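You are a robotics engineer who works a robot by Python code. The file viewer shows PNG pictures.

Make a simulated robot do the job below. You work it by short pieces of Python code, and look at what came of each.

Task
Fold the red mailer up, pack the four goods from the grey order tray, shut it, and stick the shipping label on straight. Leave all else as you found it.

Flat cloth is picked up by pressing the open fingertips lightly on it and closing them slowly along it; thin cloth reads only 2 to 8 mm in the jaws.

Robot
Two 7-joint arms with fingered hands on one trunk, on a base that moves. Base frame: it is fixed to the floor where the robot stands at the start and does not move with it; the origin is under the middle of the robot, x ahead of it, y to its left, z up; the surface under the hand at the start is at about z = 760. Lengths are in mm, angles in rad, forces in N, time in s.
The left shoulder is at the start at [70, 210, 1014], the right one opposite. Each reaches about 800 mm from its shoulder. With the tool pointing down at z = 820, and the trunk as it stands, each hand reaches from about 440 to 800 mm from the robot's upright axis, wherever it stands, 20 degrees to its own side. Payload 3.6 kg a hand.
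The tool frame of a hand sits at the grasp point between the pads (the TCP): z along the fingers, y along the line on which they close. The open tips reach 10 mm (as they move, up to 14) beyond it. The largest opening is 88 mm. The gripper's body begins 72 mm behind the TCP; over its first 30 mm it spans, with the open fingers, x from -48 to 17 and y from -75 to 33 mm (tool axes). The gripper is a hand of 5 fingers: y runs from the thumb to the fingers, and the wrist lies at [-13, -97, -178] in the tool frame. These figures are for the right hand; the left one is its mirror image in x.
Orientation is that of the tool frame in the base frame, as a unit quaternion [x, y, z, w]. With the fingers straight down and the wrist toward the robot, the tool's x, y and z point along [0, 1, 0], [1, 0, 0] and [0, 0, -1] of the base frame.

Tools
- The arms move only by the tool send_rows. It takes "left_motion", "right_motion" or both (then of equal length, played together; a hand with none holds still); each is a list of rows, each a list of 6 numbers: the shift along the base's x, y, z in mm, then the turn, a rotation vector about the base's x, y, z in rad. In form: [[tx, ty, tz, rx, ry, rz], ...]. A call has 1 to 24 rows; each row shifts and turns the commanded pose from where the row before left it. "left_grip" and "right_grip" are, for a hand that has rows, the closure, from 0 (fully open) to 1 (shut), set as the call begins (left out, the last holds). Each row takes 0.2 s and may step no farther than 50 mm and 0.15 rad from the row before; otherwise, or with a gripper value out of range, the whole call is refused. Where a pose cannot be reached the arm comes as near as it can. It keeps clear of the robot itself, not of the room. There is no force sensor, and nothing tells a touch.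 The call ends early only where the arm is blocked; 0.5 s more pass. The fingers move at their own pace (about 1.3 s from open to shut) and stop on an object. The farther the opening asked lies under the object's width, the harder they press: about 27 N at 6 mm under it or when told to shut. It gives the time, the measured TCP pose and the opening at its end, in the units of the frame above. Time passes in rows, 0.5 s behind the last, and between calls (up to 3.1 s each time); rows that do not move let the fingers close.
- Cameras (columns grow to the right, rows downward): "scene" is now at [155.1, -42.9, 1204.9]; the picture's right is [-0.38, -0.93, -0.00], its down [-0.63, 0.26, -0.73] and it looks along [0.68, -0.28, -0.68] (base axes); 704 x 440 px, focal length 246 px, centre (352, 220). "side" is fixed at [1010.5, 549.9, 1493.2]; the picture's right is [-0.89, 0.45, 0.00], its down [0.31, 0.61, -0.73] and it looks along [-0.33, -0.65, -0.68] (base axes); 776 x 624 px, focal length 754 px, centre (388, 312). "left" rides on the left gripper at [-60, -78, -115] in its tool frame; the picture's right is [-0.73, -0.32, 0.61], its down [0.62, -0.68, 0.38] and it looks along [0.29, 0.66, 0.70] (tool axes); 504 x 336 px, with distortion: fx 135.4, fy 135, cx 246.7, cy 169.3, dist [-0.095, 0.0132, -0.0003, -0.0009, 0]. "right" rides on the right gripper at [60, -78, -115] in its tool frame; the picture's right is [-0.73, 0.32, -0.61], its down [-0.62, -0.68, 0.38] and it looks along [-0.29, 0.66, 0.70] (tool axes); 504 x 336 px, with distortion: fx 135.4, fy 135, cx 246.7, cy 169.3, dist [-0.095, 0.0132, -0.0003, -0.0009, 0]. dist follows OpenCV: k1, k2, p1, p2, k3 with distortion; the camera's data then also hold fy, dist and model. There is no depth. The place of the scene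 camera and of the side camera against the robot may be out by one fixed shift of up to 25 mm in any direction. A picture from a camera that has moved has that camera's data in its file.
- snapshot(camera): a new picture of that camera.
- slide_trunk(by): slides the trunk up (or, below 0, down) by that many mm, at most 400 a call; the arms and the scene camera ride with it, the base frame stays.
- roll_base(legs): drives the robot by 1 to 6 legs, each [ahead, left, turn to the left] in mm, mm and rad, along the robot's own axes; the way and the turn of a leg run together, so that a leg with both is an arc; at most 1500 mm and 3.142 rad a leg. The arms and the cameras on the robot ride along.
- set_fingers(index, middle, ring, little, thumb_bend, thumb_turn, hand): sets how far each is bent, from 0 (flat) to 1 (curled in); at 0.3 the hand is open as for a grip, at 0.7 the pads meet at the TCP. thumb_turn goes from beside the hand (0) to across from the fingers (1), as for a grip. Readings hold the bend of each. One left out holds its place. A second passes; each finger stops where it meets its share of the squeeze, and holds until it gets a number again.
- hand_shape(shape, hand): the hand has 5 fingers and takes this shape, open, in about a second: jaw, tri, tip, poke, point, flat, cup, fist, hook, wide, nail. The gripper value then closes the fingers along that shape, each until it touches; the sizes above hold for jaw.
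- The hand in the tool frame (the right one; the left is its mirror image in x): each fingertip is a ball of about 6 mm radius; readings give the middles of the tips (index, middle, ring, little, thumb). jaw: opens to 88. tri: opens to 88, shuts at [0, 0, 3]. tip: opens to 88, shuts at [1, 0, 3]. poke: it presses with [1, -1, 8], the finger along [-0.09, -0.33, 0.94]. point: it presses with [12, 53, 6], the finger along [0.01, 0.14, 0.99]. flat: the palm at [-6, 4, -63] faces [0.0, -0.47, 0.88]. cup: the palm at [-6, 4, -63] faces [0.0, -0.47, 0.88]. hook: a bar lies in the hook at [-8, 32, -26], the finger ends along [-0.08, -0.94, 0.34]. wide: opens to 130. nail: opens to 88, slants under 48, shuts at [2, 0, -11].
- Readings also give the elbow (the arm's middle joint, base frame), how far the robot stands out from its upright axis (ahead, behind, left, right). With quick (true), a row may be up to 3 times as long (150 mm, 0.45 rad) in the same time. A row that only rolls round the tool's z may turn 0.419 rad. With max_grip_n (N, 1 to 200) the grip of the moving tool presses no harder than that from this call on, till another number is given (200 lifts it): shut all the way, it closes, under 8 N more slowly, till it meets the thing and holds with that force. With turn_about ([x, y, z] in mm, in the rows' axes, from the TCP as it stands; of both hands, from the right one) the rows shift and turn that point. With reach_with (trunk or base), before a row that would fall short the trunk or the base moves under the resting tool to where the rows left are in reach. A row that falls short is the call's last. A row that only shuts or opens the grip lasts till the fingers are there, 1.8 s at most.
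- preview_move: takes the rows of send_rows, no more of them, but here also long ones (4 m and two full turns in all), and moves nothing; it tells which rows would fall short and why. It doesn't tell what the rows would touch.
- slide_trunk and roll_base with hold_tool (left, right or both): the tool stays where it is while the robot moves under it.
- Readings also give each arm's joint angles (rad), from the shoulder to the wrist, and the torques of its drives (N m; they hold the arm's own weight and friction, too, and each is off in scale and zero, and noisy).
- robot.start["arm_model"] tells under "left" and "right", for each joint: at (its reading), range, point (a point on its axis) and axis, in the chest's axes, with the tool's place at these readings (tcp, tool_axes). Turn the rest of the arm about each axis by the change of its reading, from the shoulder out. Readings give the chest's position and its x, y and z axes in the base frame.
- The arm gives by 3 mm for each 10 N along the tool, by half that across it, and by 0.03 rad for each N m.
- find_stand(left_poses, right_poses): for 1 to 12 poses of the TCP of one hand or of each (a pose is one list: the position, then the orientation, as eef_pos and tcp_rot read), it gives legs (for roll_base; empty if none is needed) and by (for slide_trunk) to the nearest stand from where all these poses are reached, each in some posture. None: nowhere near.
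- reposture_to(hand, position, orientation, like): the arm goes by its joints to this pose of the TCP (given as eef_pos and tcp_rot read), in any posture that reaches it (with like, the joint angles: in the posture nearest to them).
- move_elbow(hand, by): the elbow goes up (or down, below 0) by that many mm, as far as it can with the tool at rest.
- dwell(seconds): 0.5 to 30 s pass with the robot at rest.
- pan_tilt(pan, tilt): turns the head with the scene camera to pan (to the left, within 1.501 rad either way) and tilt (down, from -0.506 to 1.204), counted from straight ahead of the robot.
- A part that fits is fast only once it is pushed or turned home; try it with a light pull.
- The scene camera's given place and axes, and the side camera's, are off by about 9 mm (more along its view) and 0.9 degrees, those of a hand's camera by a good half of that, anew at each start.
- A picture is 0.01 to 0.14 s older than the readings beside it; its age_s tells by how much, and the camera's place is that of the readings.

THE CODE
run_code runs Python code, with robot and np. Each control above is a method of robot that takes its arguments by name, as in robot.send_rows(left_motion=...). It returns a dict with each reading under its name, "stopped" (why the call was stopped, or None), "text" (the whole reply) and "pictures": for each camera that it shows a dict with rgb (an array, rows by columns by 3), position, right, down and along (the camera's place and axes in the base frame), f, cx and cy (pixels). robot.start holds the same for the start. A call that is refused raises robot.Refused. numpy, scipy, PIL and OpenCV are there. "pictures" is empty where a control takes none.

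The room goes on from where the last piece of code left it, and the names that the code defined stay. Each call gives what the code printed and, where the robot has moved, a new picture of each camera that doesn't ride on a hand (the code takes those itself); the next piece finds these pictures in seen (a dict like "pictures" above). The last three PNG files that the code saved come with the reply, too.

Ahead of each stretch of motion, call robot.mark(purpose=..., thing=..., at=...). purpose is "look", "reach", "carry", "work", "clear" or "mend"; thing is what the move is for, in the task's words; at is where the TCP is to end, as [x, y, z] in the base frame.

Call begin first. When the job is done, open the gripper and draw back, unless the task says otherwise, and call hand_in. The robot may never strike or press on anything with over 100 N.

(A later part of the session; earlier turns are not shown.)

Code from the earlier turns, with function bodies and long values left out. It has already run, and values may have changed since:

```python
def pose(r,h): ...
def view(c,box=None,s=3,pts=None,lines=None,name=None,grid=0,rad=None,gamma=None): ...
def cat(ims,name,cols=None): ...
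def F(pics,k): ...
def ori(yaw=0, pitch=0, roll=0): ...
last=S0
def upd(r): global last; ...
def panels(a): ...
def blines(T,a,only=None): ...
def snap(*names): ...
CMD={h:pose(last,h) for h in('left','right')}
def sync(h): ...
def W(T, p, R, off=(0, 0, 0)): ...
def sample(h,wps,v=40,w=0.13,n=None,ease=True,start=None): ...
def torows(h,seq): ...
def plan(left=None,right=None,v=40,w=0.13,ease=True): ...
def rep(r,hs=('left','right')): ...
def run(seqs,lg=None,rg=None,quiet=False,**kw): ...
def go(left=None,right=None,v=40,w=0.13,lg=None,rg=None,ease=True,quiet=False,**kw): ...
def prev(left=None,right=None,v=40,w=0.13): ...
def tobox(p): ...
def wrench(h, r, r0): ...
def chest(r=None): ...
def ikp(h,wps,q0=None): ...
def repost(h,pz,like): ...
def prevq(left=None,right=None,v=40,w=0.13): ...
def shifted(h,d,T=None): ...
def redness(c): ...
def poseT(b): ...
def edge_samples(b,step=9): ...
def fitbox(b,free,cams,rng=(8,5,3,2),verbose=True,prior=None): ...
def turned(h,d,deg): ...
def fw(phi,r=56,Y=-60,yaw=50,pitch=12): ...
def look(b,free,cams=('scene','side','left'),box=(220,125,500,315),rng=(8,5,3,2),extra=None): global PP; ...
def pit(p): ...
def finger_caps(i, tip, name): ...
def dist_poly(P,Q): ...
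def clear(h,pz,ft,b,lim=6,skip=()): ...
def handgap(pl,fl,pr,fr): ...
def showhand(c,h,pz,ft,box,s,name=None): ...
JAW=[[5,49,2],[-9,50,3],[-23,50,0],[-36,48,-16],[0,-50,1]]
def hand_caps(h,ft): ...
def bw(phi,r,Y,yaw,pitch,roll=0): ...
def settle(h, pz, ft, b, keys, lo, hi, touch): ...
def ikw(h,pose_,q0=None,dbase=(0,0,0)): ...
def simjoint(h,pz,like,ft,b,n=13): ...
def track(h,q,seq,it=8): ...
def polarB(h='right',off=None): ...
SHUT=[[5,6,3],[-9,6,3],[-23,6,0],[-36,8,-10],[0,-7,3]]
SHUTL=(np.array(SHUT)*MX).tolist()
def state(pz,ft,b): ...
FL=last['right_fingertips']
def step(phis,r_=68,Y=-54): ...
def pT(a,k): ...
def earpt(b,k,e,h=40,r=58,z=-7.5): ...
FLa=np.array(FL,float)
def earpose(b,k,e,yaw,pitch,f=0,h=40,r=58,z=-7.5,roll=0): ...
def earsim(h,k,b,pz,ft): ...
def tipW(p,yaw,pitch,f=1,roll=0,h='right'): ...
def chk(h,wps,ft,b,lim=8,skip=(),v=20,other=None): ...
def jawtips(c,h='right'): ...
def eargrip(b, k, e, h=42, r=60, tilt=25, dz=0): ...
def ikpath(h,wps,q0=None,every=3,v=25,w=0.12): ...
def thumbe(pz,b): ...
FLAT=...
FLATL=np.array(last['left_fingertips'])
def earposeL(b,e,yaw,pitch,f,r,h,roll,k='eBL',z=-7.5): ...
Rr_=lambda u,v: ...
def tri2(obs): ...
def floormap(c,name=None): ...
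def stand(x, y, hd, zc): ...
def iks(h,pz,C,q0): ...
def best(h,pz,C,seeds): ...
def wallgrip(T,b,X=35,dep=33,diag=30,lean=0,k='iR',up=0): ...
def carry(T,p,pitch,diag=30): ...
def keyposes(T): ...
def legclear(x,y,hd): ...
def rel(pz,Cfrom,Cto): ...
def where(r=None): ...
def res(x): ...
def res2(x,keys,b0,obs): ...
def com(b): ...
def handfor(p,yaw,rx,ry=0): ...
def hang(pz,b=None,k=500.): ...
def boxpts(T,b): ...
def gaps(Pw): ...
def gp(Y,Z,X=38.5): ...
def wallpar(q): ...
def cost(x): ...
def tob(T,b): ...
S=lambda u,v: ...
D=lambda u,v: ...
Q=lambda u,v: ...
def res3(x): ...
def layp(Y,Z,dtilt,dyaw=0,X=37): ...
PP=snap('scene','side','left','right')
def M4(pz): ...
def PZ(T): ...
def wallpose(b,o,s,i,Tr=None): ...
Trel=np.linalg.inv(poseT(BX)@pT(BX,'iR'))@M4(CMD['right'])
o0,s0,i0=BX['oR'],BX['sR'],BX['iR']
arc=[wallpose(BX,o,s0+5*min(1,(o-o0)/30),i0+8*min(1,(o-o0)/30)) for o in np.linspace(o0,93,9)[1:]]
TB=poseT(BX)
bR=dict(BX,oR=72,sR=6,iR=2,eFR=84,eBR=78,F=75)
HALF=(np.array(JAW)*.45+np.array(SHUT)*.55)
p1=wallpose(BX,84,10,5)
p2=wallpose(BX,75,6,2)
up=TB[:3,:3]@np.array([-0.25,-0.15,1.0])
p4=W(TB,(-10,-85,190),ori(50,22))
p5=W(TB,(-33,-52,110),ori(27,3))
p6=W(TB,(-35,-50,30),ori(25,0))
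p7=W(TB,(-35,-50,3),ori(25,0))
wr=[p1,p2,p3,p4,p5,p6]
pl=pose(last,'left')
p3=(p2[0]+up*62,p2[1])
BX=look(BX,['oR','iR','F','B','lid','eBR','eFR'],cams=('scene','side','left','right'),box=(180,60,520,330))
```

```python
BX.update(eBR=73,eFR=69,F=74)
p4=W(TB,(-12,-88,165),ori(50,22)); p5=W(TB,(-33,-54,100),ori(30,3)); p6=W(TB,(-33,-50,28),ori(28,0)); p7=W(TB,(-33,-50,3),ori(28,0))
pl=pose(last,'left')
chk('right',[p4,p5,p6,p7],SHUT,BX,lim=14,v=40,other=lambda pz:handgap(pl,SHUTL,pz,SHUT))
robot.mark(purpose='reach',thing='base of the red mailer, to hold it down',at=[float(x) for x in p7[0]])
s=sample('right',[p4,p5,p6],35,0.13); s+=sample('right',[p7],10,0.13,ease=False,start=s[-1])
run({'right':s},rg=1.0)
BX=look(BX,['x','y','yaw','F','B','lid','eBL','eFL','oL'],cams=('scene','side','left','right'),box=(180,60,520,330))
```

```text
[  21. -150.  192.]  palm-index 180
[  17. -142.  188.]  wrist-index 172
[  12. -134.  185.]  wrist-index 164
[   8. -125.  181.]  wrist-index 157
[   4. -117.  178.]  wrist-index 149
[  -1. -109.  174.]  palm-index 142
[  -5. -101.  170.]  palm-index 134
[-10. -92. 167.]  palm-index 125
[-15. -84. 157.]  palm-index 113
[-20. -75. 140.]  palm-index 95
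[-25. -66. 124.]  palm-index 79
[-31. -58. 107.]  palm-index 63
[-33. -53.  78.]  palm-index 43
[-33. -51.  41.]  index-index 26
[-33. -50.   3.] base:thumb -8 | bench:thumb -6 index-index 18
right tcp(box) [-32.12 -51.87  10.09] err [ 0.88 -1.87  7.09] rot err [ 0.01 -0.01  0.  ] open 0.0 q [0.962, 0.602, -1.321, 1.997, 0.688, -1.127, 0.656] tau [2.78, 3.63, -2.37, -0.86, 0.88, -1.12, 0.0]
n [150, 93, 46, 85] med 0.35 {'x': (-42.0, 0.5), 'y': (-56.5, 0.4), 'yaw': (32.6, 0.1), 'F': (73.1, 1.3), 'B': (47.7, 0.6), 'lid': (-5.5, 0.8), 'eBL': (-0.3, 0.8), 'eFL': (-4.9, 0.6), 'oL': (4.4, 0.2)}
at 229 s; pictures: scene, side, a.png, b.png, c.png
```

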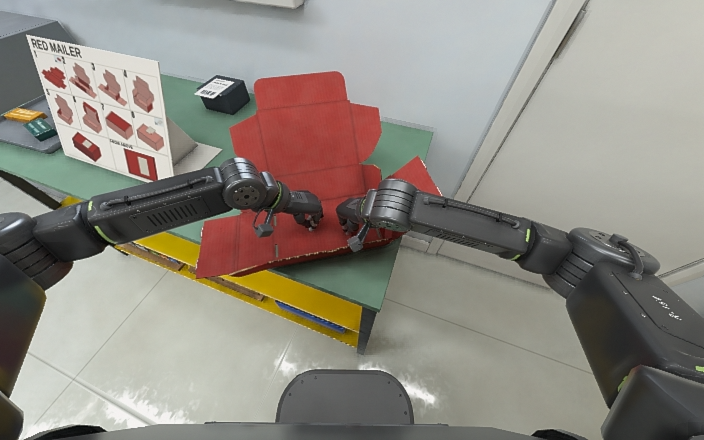

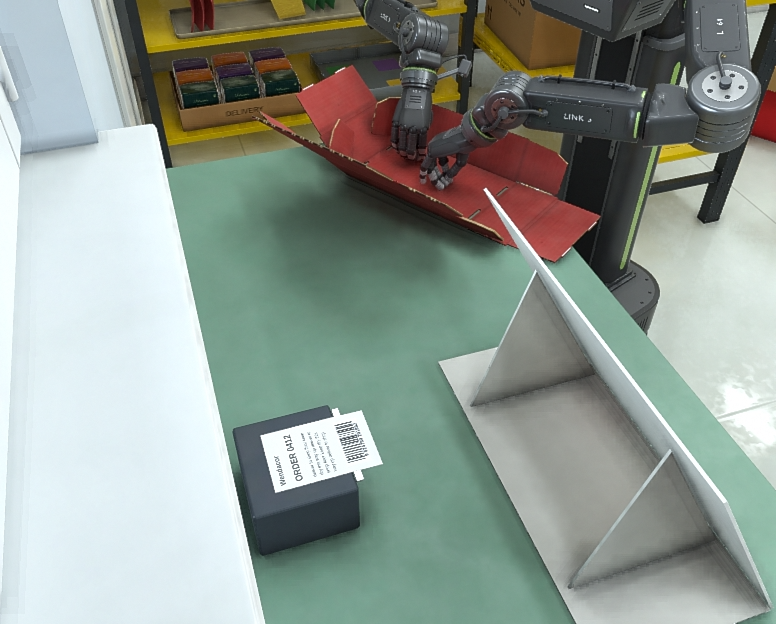

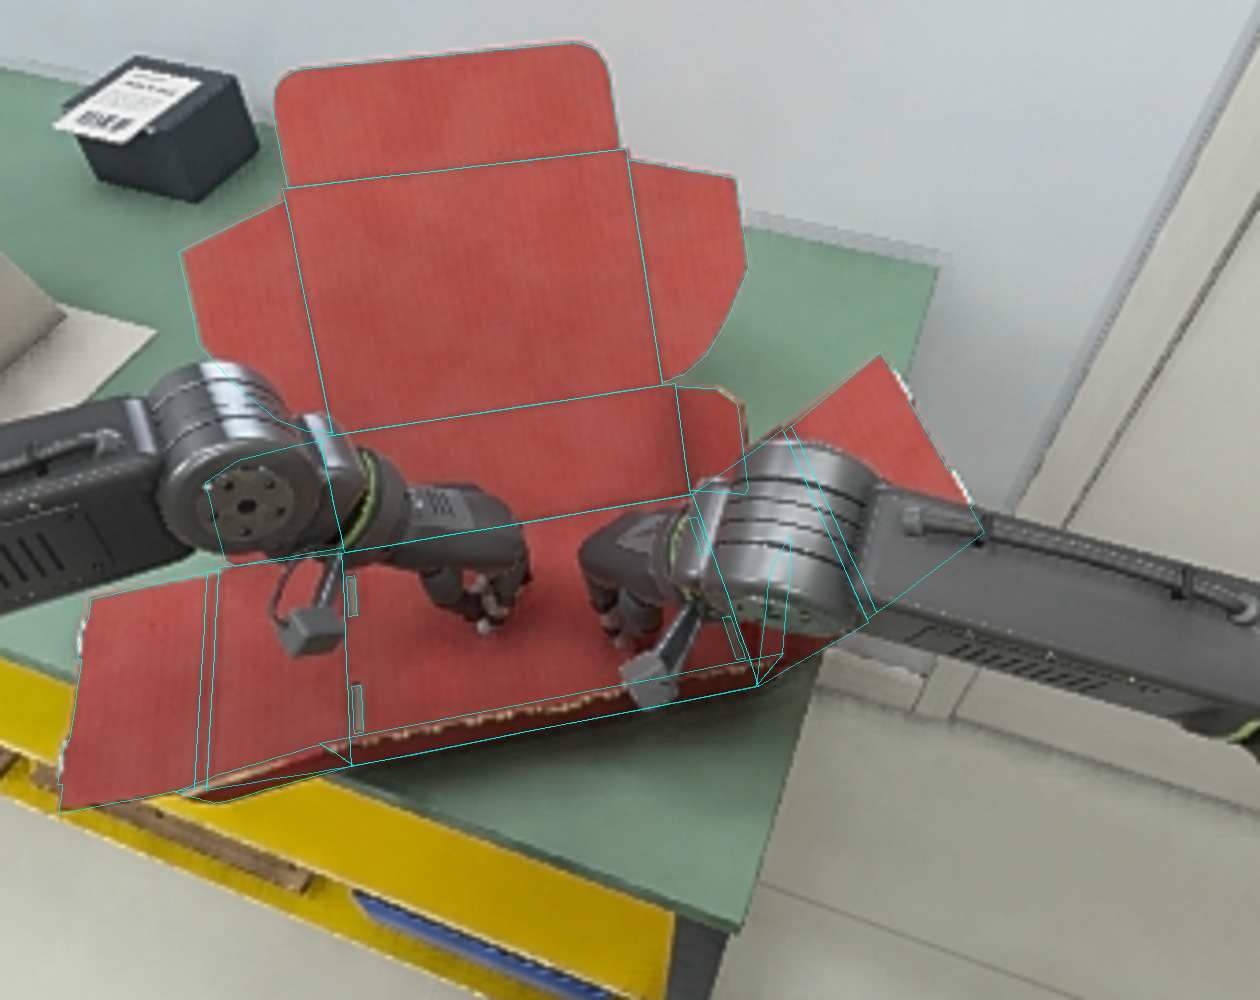

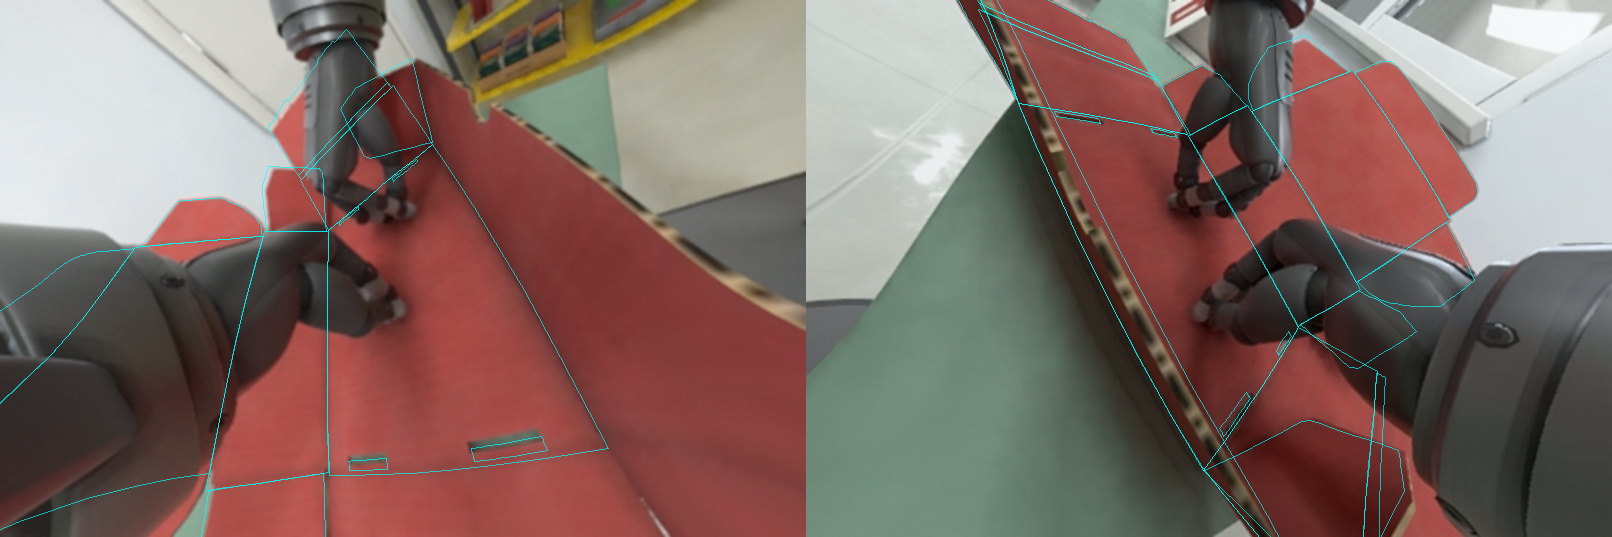

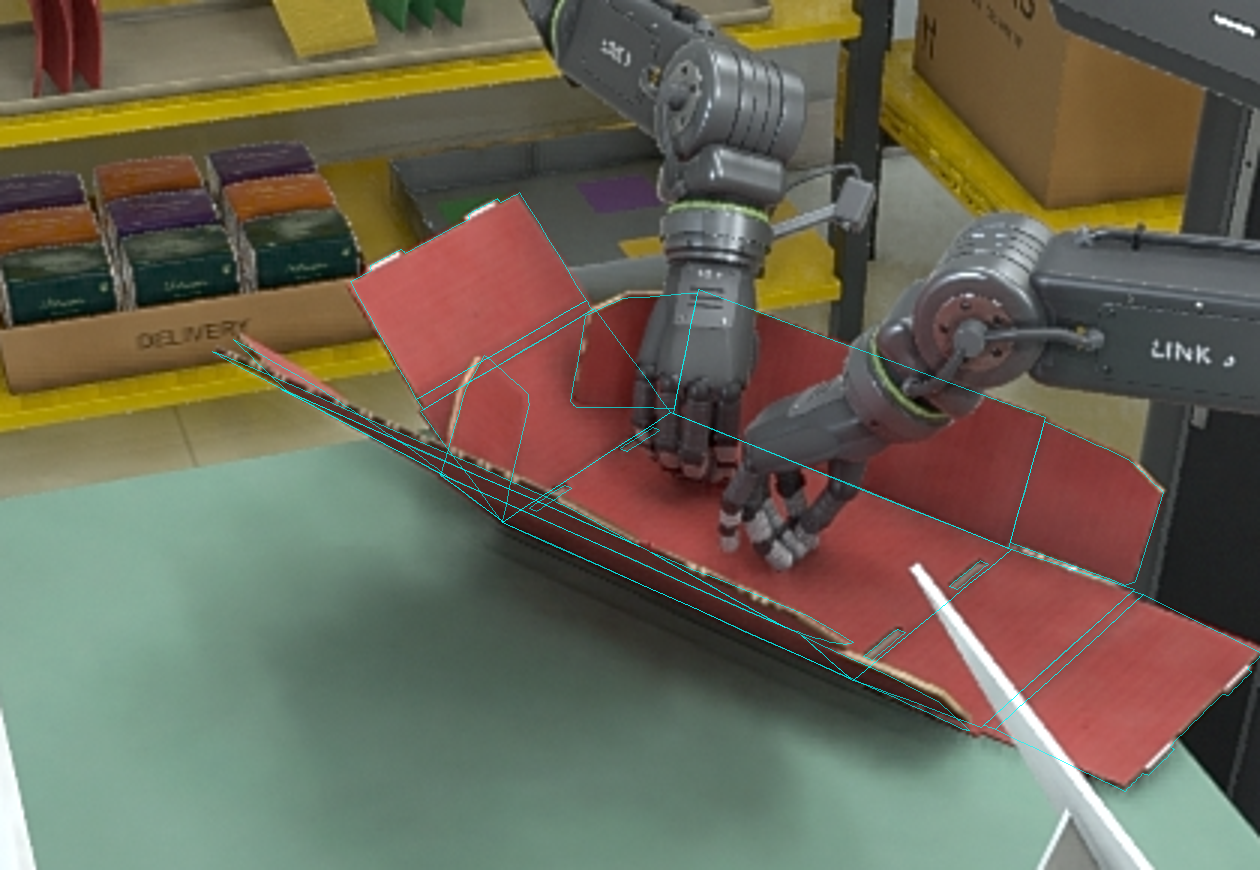

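```python
TB=poseT(BX)
for o,i in((0,0),(5,-8)):
    b=fitbox(dict(BX,oL=o,iL=i),['oL','iL','eFL','eBL'],[F(PP,k) for k in('scene','side','left','right')],rng=(4,3,2))
L=blines(TB,dict(BX,oL=0,iL=0),only=['oL','iL','eFL','eBL'])
cat([view(F(PP,'side'),(480,130,620,280),6,gamma=.8),view(F(PP,'side'),(480,130,620,280),6,lines=L,gamma=.8)],'a.png')
cat([view(F(PP,'scene'),(185,170,305,295),6.5,gamma=.8),view(F(PP,'scene'),(185,170,305,295),6.5,lines=L,gamma=.8)],'b.png')
cat([view(F(PP,'left'),(0,170,330,336),4,gamma=.7),view(F(PP,'right'),(60,0,330,120),5,gamma=.7)],'c.png',cols=1)
```

```text
n [153, 93, 46, 85] med 0.38 {'oL': (1.2, 0.7), 'iL': (-0.9, 1.8), 'eFL': (-4.9, 0.4), 'eBL': (-0.2, 0.7)}
n [153, 93, 46, 85] med 0.38 {'oL': (1.3, 0.8), 'iL': (-1.1, 1.9), 'eFL': (-4.9, 0.4), 'eBL': (-0.2, 0.7)}
at 229 s; pictures: a.png, b.png, c.png
```

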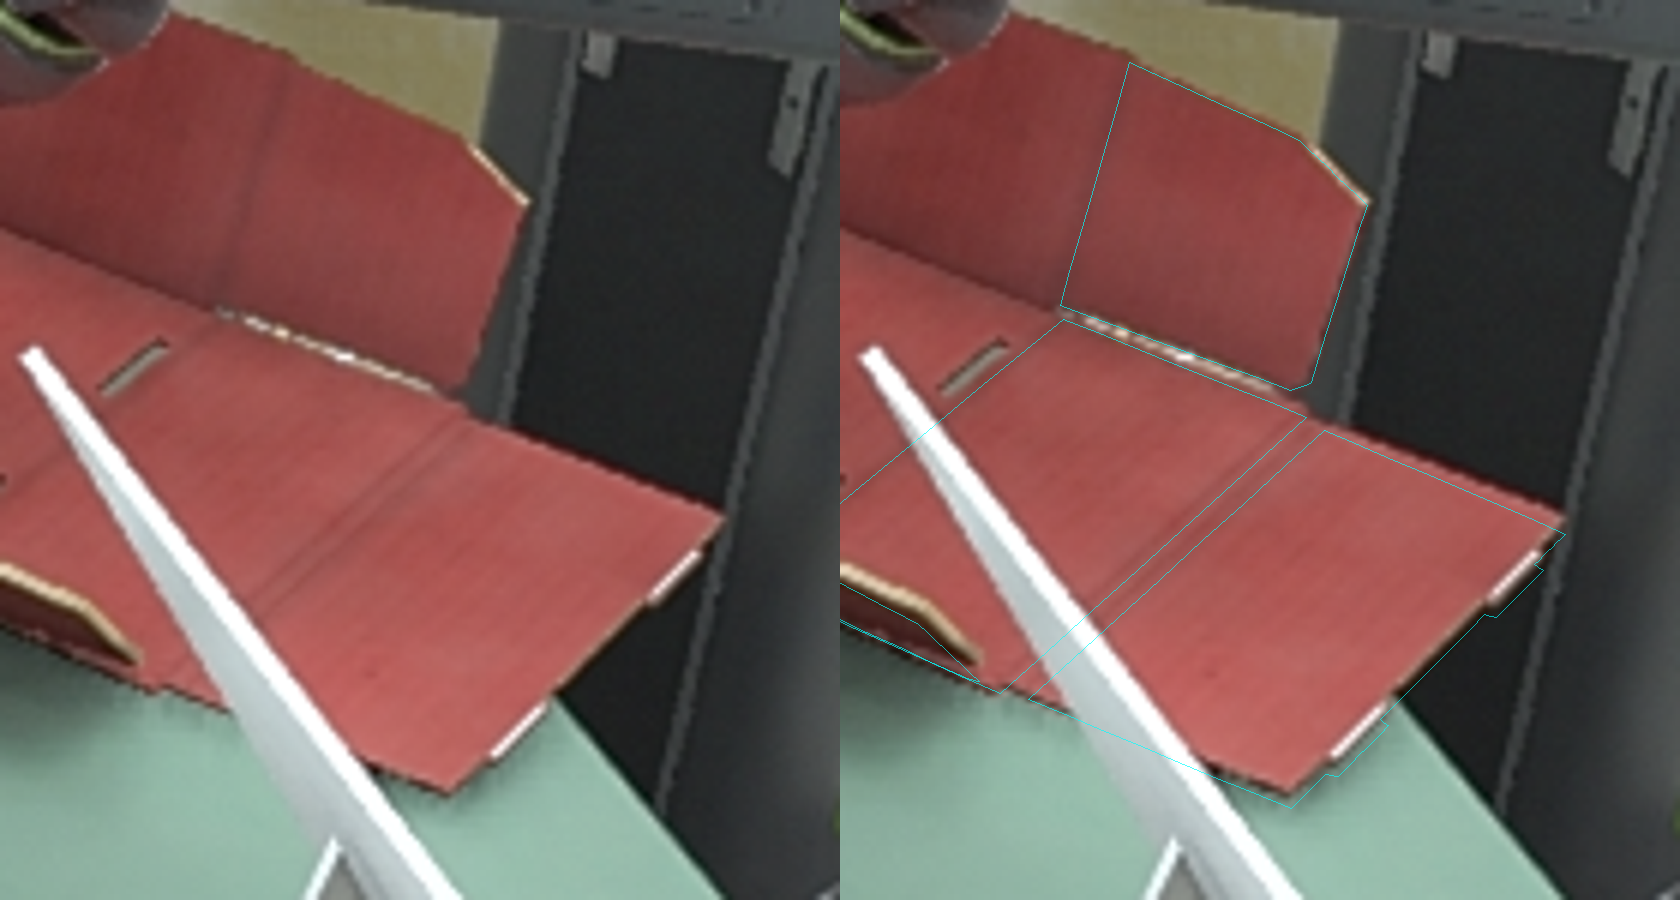

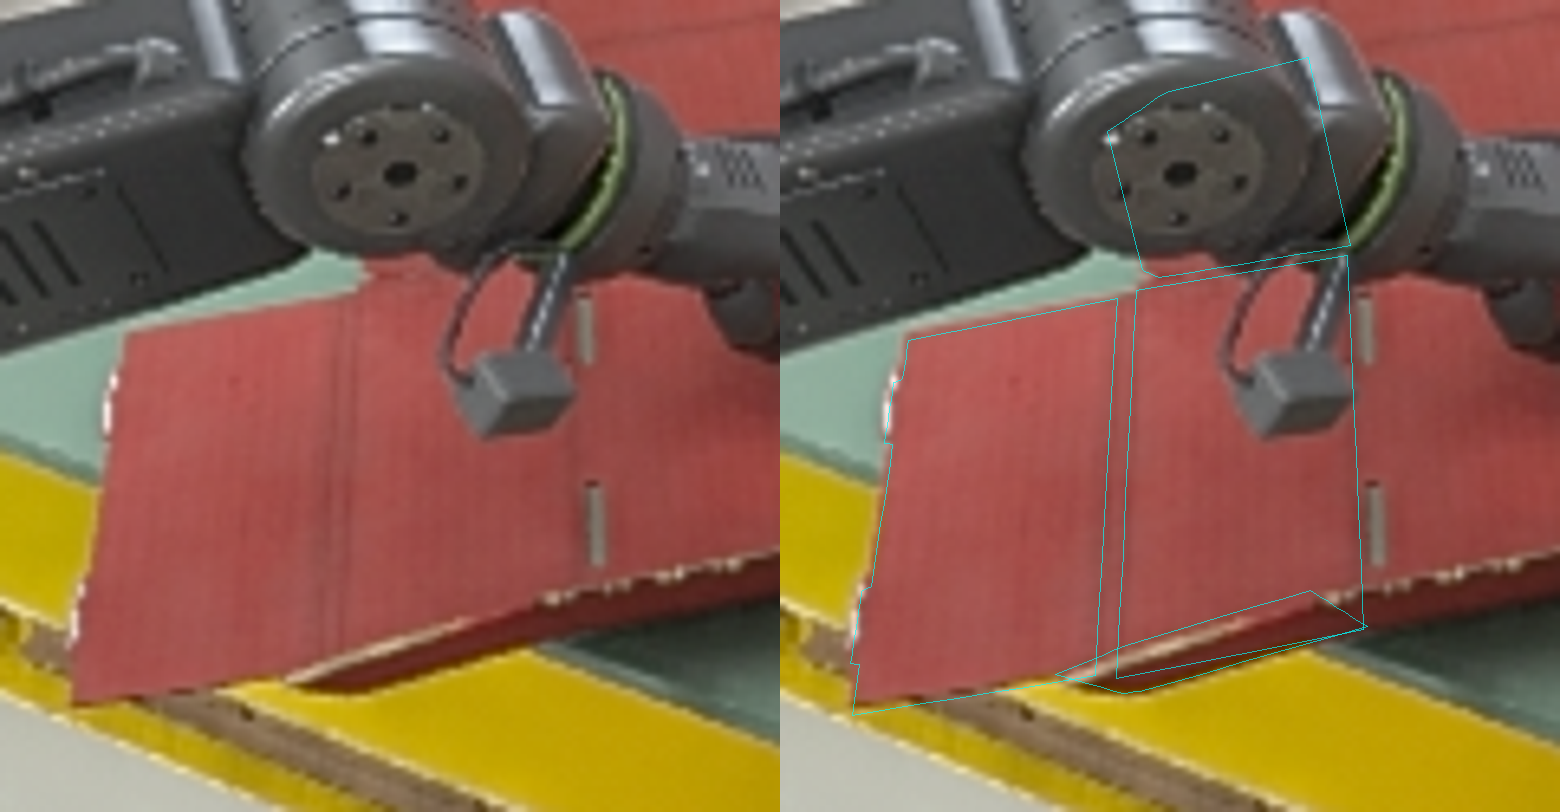

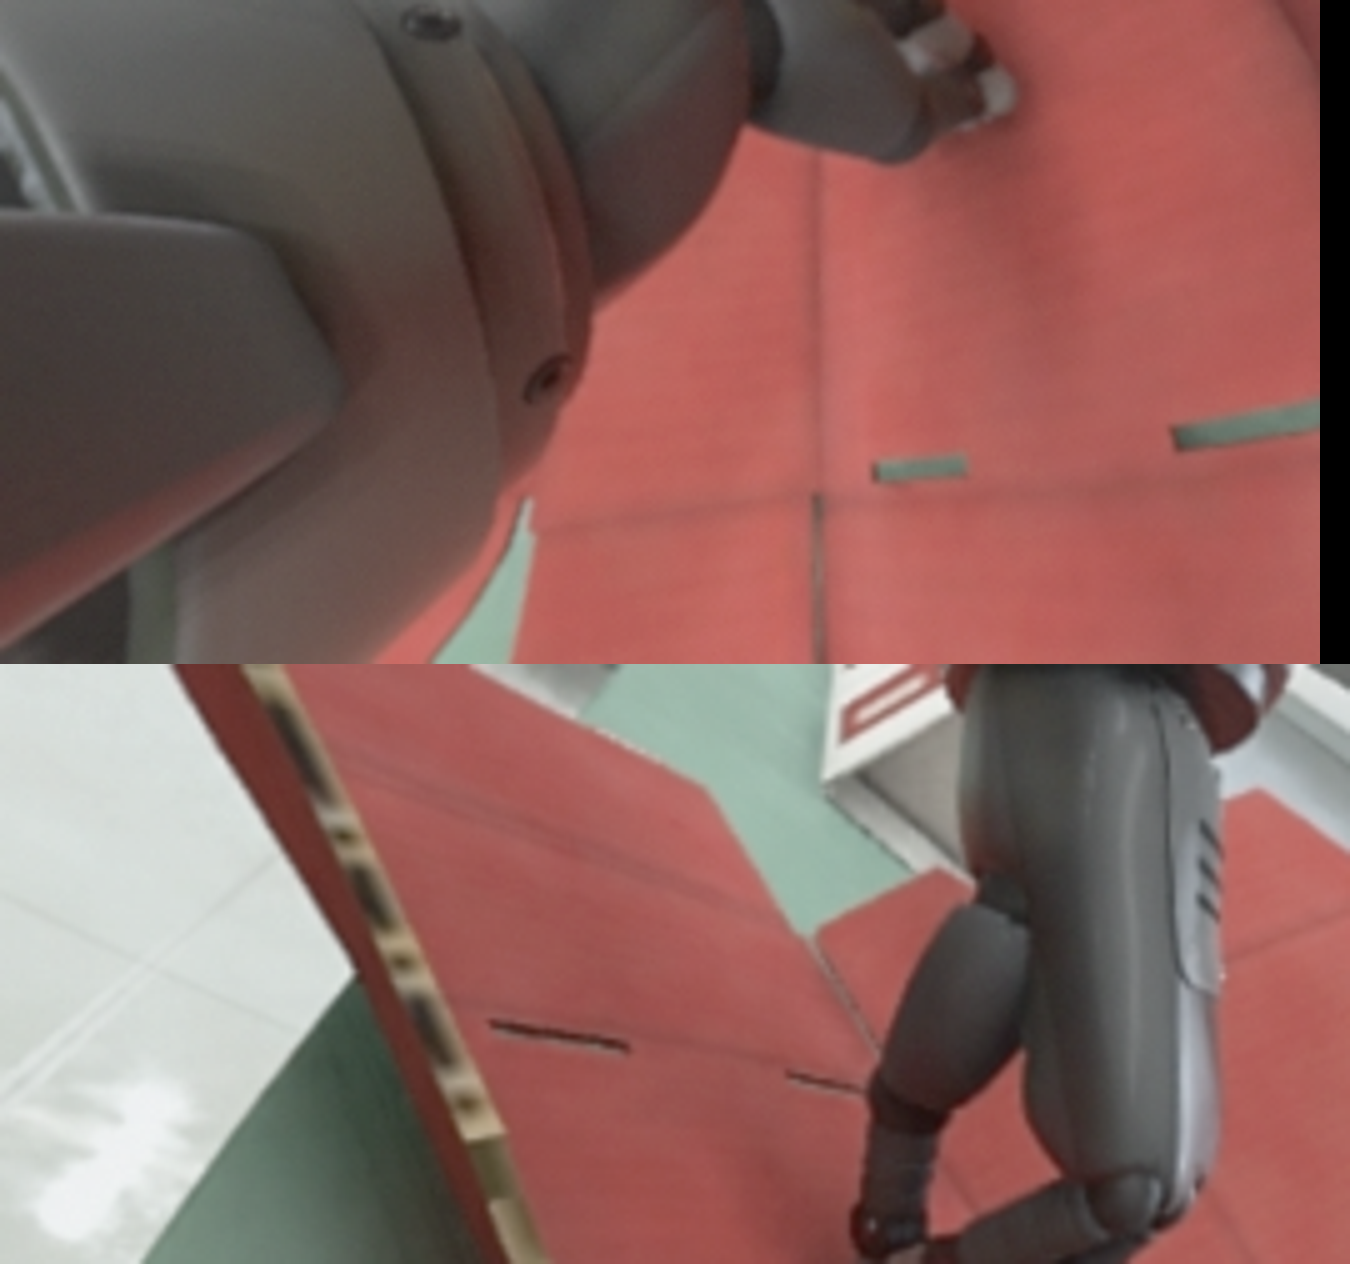

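```python
BX.update(oL=1,iL=-1,F=72); TB=poseT(BX)
pr=pose(last,'right')
def earchk(k,wps,b,ft=FLATL,h='left',n=2):
    ps=[]
    for a,c in zip(wps,wps[1:]): ps+=sample(h,[c],n=n,ease=False,start=a)
    for pz in [wps[0]]+ps:
        e=earsim(h,k,b,pz,ft); print(np.round(tobox(pz[0])),e,clear(h,pz,ft,b,lim=7,skip=(k,)),'| R:',handgap(pz,ft,pr,SHUT))
FE=[(-18,-103,-10,3,54,48),(12,-100,-10,3,52,48),(45,-97,-12,3,52,50),(75,-98,-14,2,50,50),(100,-106,-16,1,58,40),(118,-114,-17,1,59,30),(137,-121,-18,1,59,20),(114,-114,-17,1,59,13),(85,-104,-16,1,59,13),(55,-98,-14,1,68,24)]
wf=[earposeL(BX,e,y,p,f,r,h,0,k='eFL') for e,y,p,f,r,h in FE]
earchk('eFL',wf,BX)
print()
BE=[(-10,-80,10,0,64,48,-3),(18,-86,10,0,64,46,-4),(50,-84,5,0,62,42,-2),(80,-78,0,0,64,38,0),(100,-72,-4,0,68,28,0),(122,-68,-6,0,68,18,0),(88,-72,-4,0,68,14,0),(60,-76,0,0,68,24,0)]
wb=[earposeL(BX,*x) for x in BE]
earchk('eBL',wb,dict(BX,eFL=68))
```

```text
[-148.  248.   20.] (np.float64(-5.0), np.str_('little'), 70, 72, -6)  | R: ring-cam 198
[-137.  249.   24.] (np.float64(6.0), np.str_('little'), 66, 68, -8)  | R: ring-cam 197
[-126.  250.   29.] (np.float64(16.0), np.str_('little'), 66, 71, -8)  | R: middle-cam 196
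[-115.  244.   35.] (np.float64(29.0), np.str_('little'), 49, 50, -7)  | R: middle-cam 189
[-104.  238.   42.] (np.float64(45.0), np.str_('little'), 50, 52, -7)  | R: ring-palm 181
[-86. 234.  52.] (np.float64(61.0), np.str_('little'), 53, 63, -7)  | R: ring-palm 172
[-68. 230.  62.] (np.float64(76.0), np.str_('ring'), 50, 50, -7)  | R: ring-palm 165
[-45. 220.  64.] (np.float64(91.0), np.str_('middle'), 45, 43, -7)  | R: ring-palm 152
[-22. 209.  65.] (np.float64(100.0), np.str_('middle'), 40, 58, -6)  | R: ring-index 141
[-16. 198.  61.] (np.float64(110.0), np.str_('middle'), 35, 58, -7)  | R: ring-index 129
[ -9. 187.  57.] (np.float64(118.0), np.str_('middle'), 30, 59, -6)  | R: ring-index 118
[ -7. 177.  51.] (np.float64(128.0), np.str_('middle'), 25, 58, -7)  | R: ring-index 108
[ -6. 166.  46.] (np.float64(137.0), np.str_('middle'), 20, 59, -6)  | R: ring-index 99
[ -4. 179.  43.] (np.float64(126.0), np.str_('middle'), 17, 58, -7)  | R: ring-index 109
[ -3. 191.  41.] (np.float64(114.0), np.str_('middle'), 13, 59, -6)  | R: ring-index 121
[-10. 208.  40.] (np.float64(101.0), np.str_('middle'), 13, 57, -7)  | R: ring-index 137
[-17. 225.  40.] (np.float64(86.0), np.str_('ring'), 13, 79, -7)  | R: ring-index 154
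[-27. 242.  42.] (np.float64(73.0), np.str_('ring'), 18, 80, -6)  | R: middle-index 171
[-36. 259.  45.] (np.float64(55.0), np.str_('middle'), 24, 68, -6)  | R: middle-index 188

[122. 259.  -9.] (np.float64(1.0), np.str_('index'), 56, 82, -7)  | R: index-index 242
[114. 260.   1.] (np.float64(11.0), np.str_('index'), 56, 83, -7)  | R: index-index 237
[105. 261.  10.] (np.float64(20.0), np.str_('index'), 53, 81, -7)  | R: index-index 232
[ 92. 253.  22.] (np.float64(35.0), np.str_('index'), 44, 61, -7)  | R: index-index 219
[ 79. 246.  34.] (np.float64(50.0), np.str_('index'), 42, 62, -6)  | R: index-index 206
[ 67. 233.  43.] (np.float64(66.0), np.str_('middle'), 51, 43, -7)  | R: index-index 191
[ 55. 220.  51.] (np.float64(85.0), np.str_('middle'), 50, 46, -7)  | R: index-index 177
[ 44. 209.  53.] (np.float64(98.0), np.str_('middle'), 45, 47, -7)  | R: index-index 164
[ 34. 197.  54.] (np.float64(108.0), np.str_('middle'), 39, 51, -7)  | R: index-index 151
[ 31. 184.  49.] (np.float64(122.0), np.str_('middle'), 34, 51, -7)  | R: index-index 138
[ 27. 171.  45.] (np.float64(135.0), np.str_('middle'), 29, 54, -7)  | R: index-index 126
[ 26. 191.  44.] (np.float64(115.0), np.str_('middle'), 27, 48, -7)  | R: index-index 142
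[ 25. 211.  43.] (np.float64(93.0), np.str_('middle'), 25, 50, -7)  | R: index-index 160
[ 36. 227.  40.] (np.float64(75.0), np.str_('middle'), 31, 48, -7)  | R: index-index 176
[ 47. 242.  37.] (np.float64(60.0), np.str_('index'), 24, 68, -6)  | R: index-index 193
at 229 s; pictures: none, as the robot has not moved
```

```python
FE=[(-20,-106,-10,3,54,46),(12,-103,-10,3,52,46),(45,-98,-12,3,52,48),(75,-98,-14,2,50,48),(100,-106,-16,1,58,40),(118,-114,-17,1,59,30),(137,-121,-18,1,59,20),(114,-114,-17,1,59,13),(85,-104,-16,1,59,13),(55,-98,-14,1,68,24)]
wf=[earposeL(BX,e,y,p,f,r,h,0,k='eFL') for e,y,p,f,r,h in FE]
up1=W(TB,(-3,40,60),ori(-80,0)); up2=W(TB,(-35,130,118),ori(-90,-4)); up3=W(TB,(-135,255,112),ori(-103,-8)); dn1=W(TB,(-152,252,70),ori(-105,-10))
chk('left',[up1,up2,up3],SHUTL,BX,lim=20,v=40)
for pz in sample('left',[dn1,wf[0]],15,ease=False,start=up3): print(np.round(tobox(pz[0])),clear('left',pz,FLATL,BX,lim=20))
q=ikpath('left',[up1,up2,up3,dn1]+wf,every=3)
print(prevq(left=[up1,up2,up3,dn1]+wf))
```

```text
[-3. 38. 39.]  
[-8. 53. 68.]  
[-18.  82.  87.]  
[-28. 112. 106.]  
[-44. 141. 117.]  
[-66. 169. 116.]  
[-89. 198. 115.]  
[-112.  226.  113.]  
[-135.  255.  112.]  
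[-140.  254.   99.] 
[-146.  253.   86.] 
[-151.  252.   73.] 
[-151.  251.   59.] eFL:little 12
[-149.  250.   46.] eFL:little 6
[-147.  249.   32.] eFL:little 3
[-145.  248.   18.] eFL:little -0
0 [-2. 36. 27.] ep  0 mg 0.53 [ 1.12  0.82 -1.4   1.9   1.3  -0.88 -0.11] elb [-114.  406.  228.]
3 [-14.  72.  81.] ep  0 mg 0.47 [ 1.29  0.95 -1.44  2.01  1.51 -0.94 -0.21] elb [-122.  437.  271.]
6 [-35. 131. 118.] ep  0 mg 0.37 [ 1.43  1.13 -1.47  2.11  1.73 -1.04 -0.42] elb [-152.  477.  303.]
9 [-81. 187. 115.] ep  0 mg 0.24 [ 1.35  1.34 -1.41  2.27  1.79 -1.1  -0.6 ] elb [-206.  518.  306.]
12 [-126.  244.  113.] ep  0 mg 0.12 [ 1.01  1.58 -1.1   2.4   1.88 -1.14 -0.83] elb [-271.  548.  322.]
15 [-150.  251.   57.] ep  0 mg 0.07 [ 0.48  1.6  -0.81  2.44  1.7  -1.01 -0.88] elb [-273.  549.  322.]
18 [-116.  247.   31.] ep  0 mg 0.21 [ 0.64  1.48 -1.    2.31  1.62 -1.04 -0.83] elb [-253.  540.  290.]
21 [-56. 225.  62.] ep  0 mg 0.26 [ 1.32  1.3  -1.52  2.15  1.68 -1.15 -0.74] elb [-197.  512.  297.]
24 [ -9. 183.  54.] ep  0 mg 0.23 [ 1.52  1.03 -1.74  1.91  1.77 -1.18 -0.99] elb [-132.  457.  309.]
27 [-13. 216.  40.] ep  0 mg 0.26 [ 1.4   1.16 -1.64  1.94  1.71 -1.15 -0.92] elb [-161.  484.  295.]
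29 [-36. 259.  45.] ep  0 mg 0.28 [ 1.23  1.35 -1.46  2.04  1.71 -1.13 -0.87] elb [-211.  520.  294.]
21 rows: every row is in reach
at 229 s; pictures: scene, side
```

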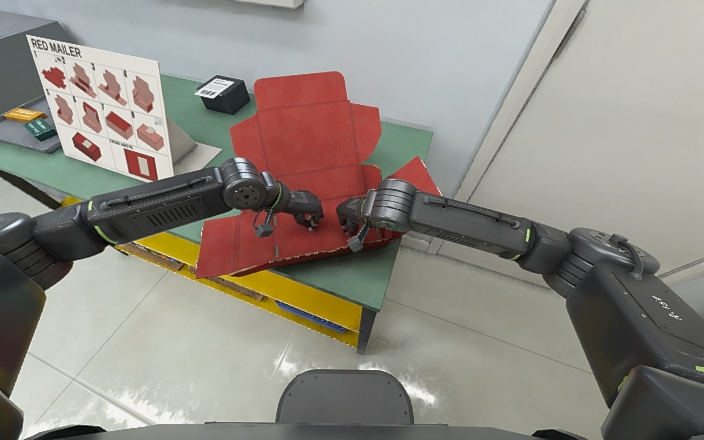

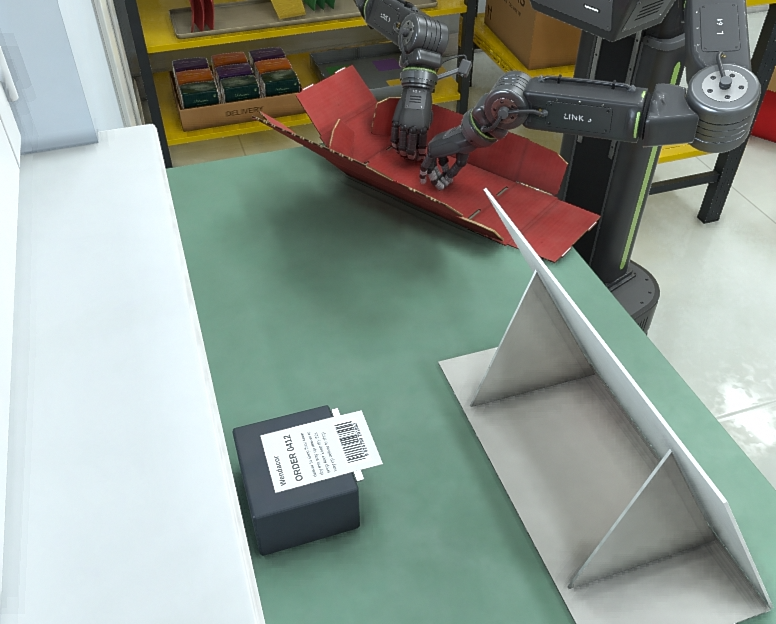

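```python
up3=W(TB,(-140,265,112),ori(-103,-8)); dn1=W(TB,(-158,262,70),ori(-105,-10)); dn2=W(TB,(-155,254,22),ori(-106,-10))
for pz in sample('left',[dn1,dn2],15,ease=False,start=up3): print(np.round(tobox(pz[0])),clear('left',pz,FLATL,BX,lim=20))
print(prevq(left=[up1,up2,up3,dn1,dn2]+wf))
robot.mark(purpose='reach',thing='left front ear of the red mailer',at=[float(x) for x in dn2[0]])
go(left=[up1,up2,up3],v=40)
upd(robot.hand_shape(shape='flat',hand='left')); print(last['left_fingertips'])
go(left=[dn1,dn2],v=28)
BX=look(BX,['x','y','yaw','F','B','lid','eBL','eFL'],cams=('scene','side','left','right'),box=(130,120,430,350))
```

```text
[-145.  264.  100.] 
[-151.  263.   87.] 
[-156.  262.   75.] 
[-157.  261.   62.] 
[-157.  258.   49.] eFL:little 15
[-156.  256.   35.] eFL:little 13
[-155.  254.   22.] eFL:little 11
22 rows: every row is in reach
left tcp(box) [-138.81  267.02  111.29] err [ 1.19  2.02 -0.71] rot err [-0.  0.  0.] open 0.0 q [1.161, 1.695, -1.271, 2.423, 1.93, -1.138, -0.941] tau [3.27, 3.15, 5.61, 0.53, 0.35, 0.17, 0.0]
[[-8.9, 75.9, -14.7], [9.0, 84.6, -11.0], [27.7, 79.1, -17.2], [45.1, 59.7, -27.6], [-37.1, 44.4, -37.8]]
left tcp(box) [-154.34  253.8    19.59] err [ 0.66 -0.2  -2.41] rot err [ 0. -0.  0.] open 0.0 q [0.965, 1.576, -1.428, 2.412, 1.597, -0.939, -0.904] tau [4.13, 5.46, 5.3, 2.2, 0.37, 0.21, -0.08]
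n [165, 105, 61, 103] med 0.49 {'x': (-41.0, 0.4), 'y': (-56.6, 0.5), 'yaw': (32.6, 0.1), 'F': (70.7, 0.5), 'B': (48.7, 0.6), 'lid': (-6.9, 0.8), 'eBL': (0.1, 0.9), 'eFL': (-4.2, 0.7)}
at 235 s; pictures: scene, side, a.png, b.png, c.png
```

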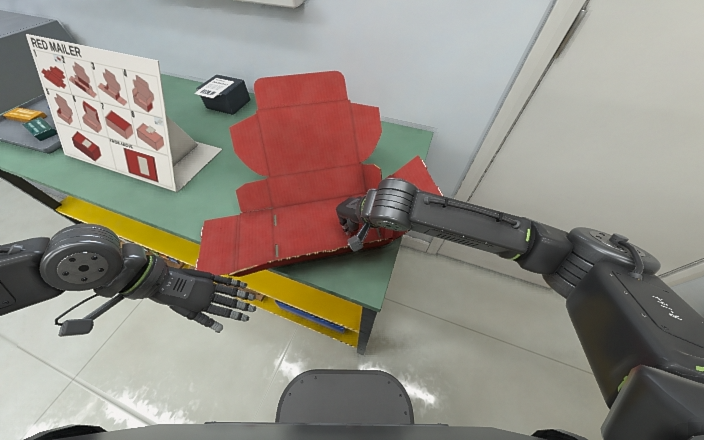

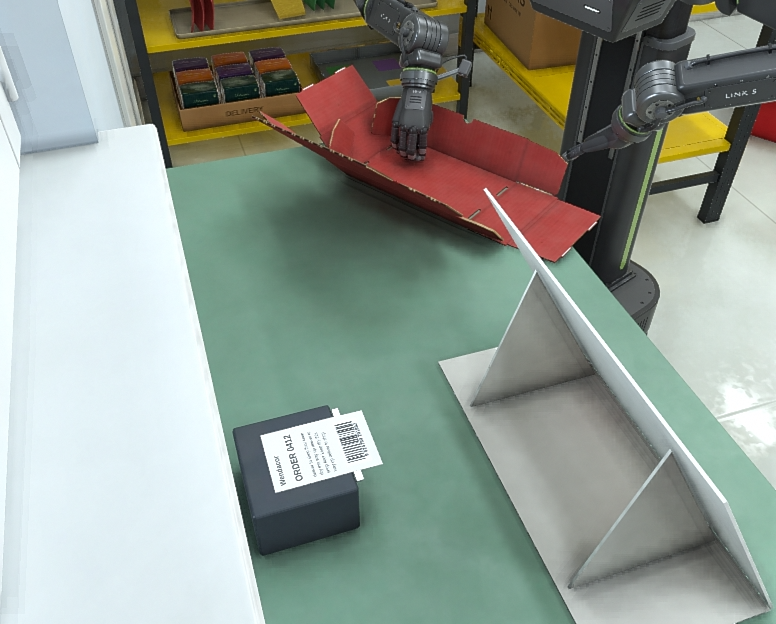

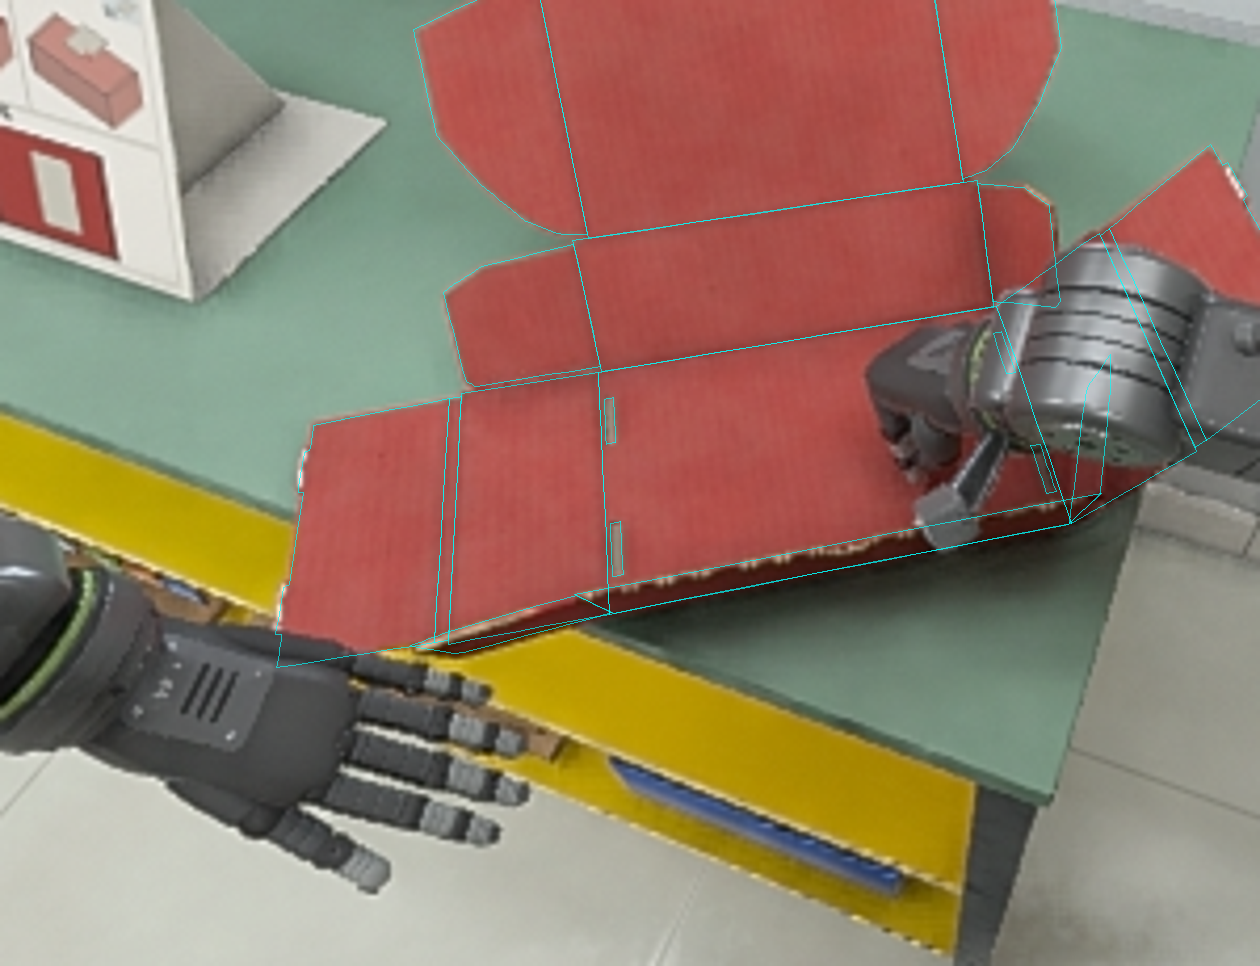

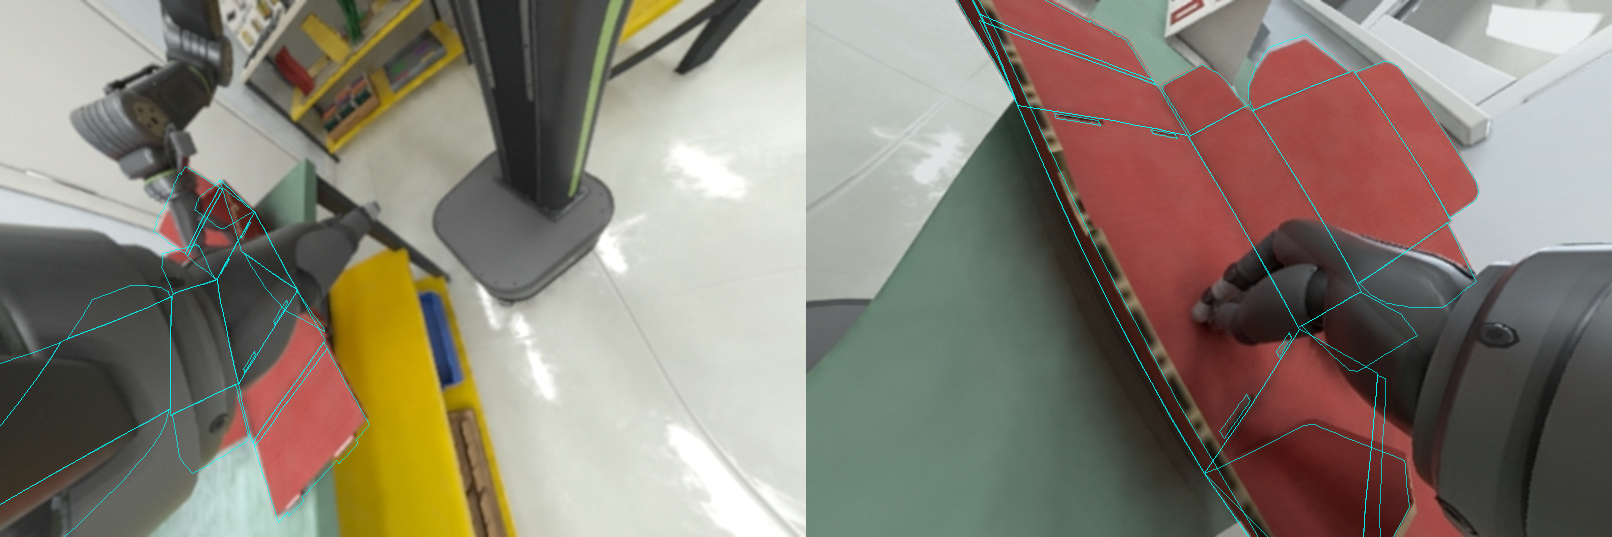

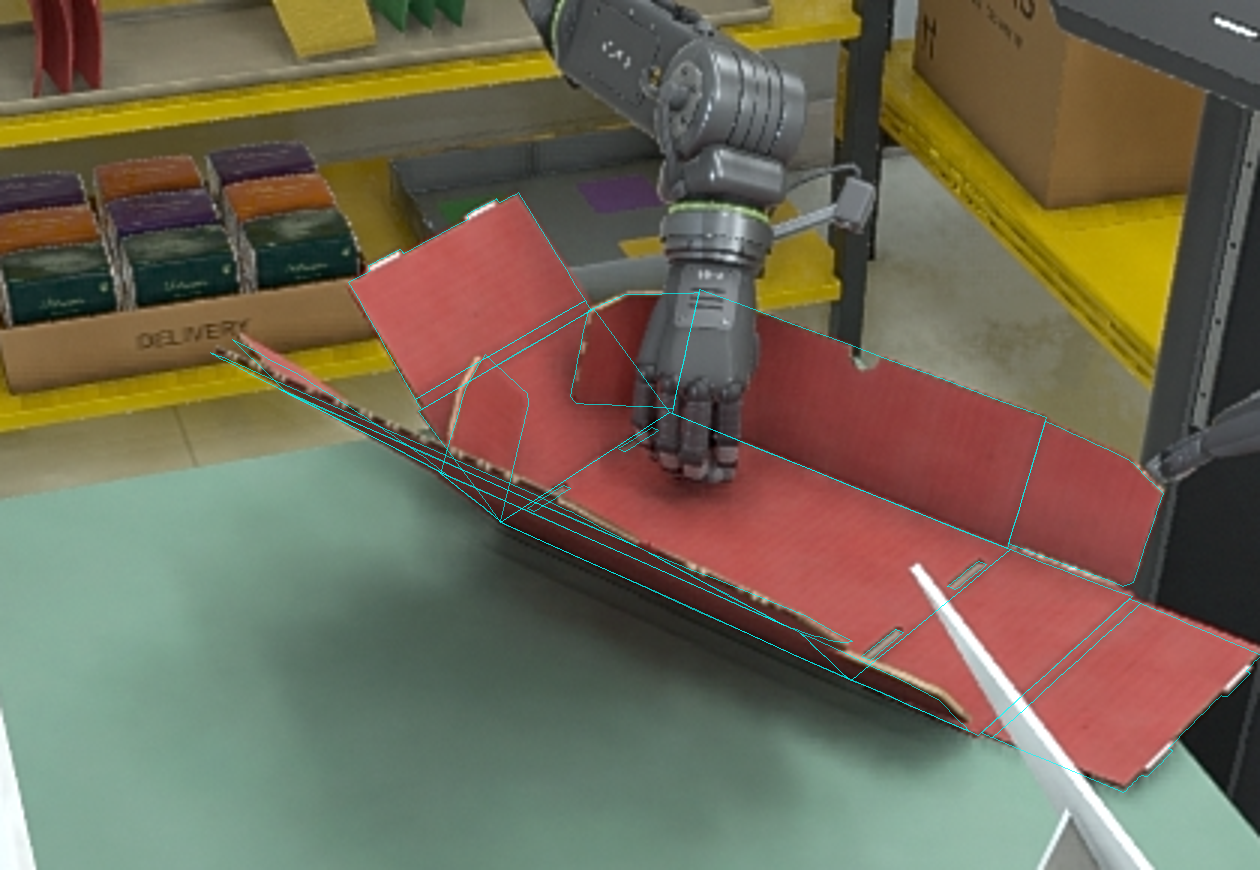

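```python
print(last['left_fingertips'])
BX['F']=72
wf=[earposeL(BX,e,y,p,f,r,h,0,k='eFL') for e,y,p,f,r,h in FE]
robot.mark(purpose='work',thing='left front ear of the red mailer',at=[float(x) for x in wf[6][0]])
go(left=wf[1:4],v=22)
BX.update(eFL=72,F=76)
BX=look(BX,['x','y','yaw','F','eFL'],cams=('scene','side','left','right'),box=(130,120,430,350))
```

```text
[[-9.9, 81.1, -21.0], [8.8, 88.3, -14.6], [28.4, 82.1, -19.9], [45.9, 63.2, -31.2], [-32.9, 48.1, -39.7]]
left tcp(box) [-65.75 230.26  60.39] err [ 1.21 -0.1  -0.09] rot err [-0.  0. -0.] open 0.0 q [1.154, 1.347, -1.351, 2.192, 1.646, -1.157, -0.705] tau [8.47, 3.46, 6.93, 1.3, 0.25, 0.55, 0.02]
n [147, 114, 131, 95] med 0.56 {'x': (-40.6, 0.4), 'y': (-57.0, 0.4), 'yaw': (32.7, 0.1), 'F': (80.7, 0.5), 'eFL': (72.9, 1.1)}
at 236 s; pictures: scene, side, a.png, b.png, c.png
```

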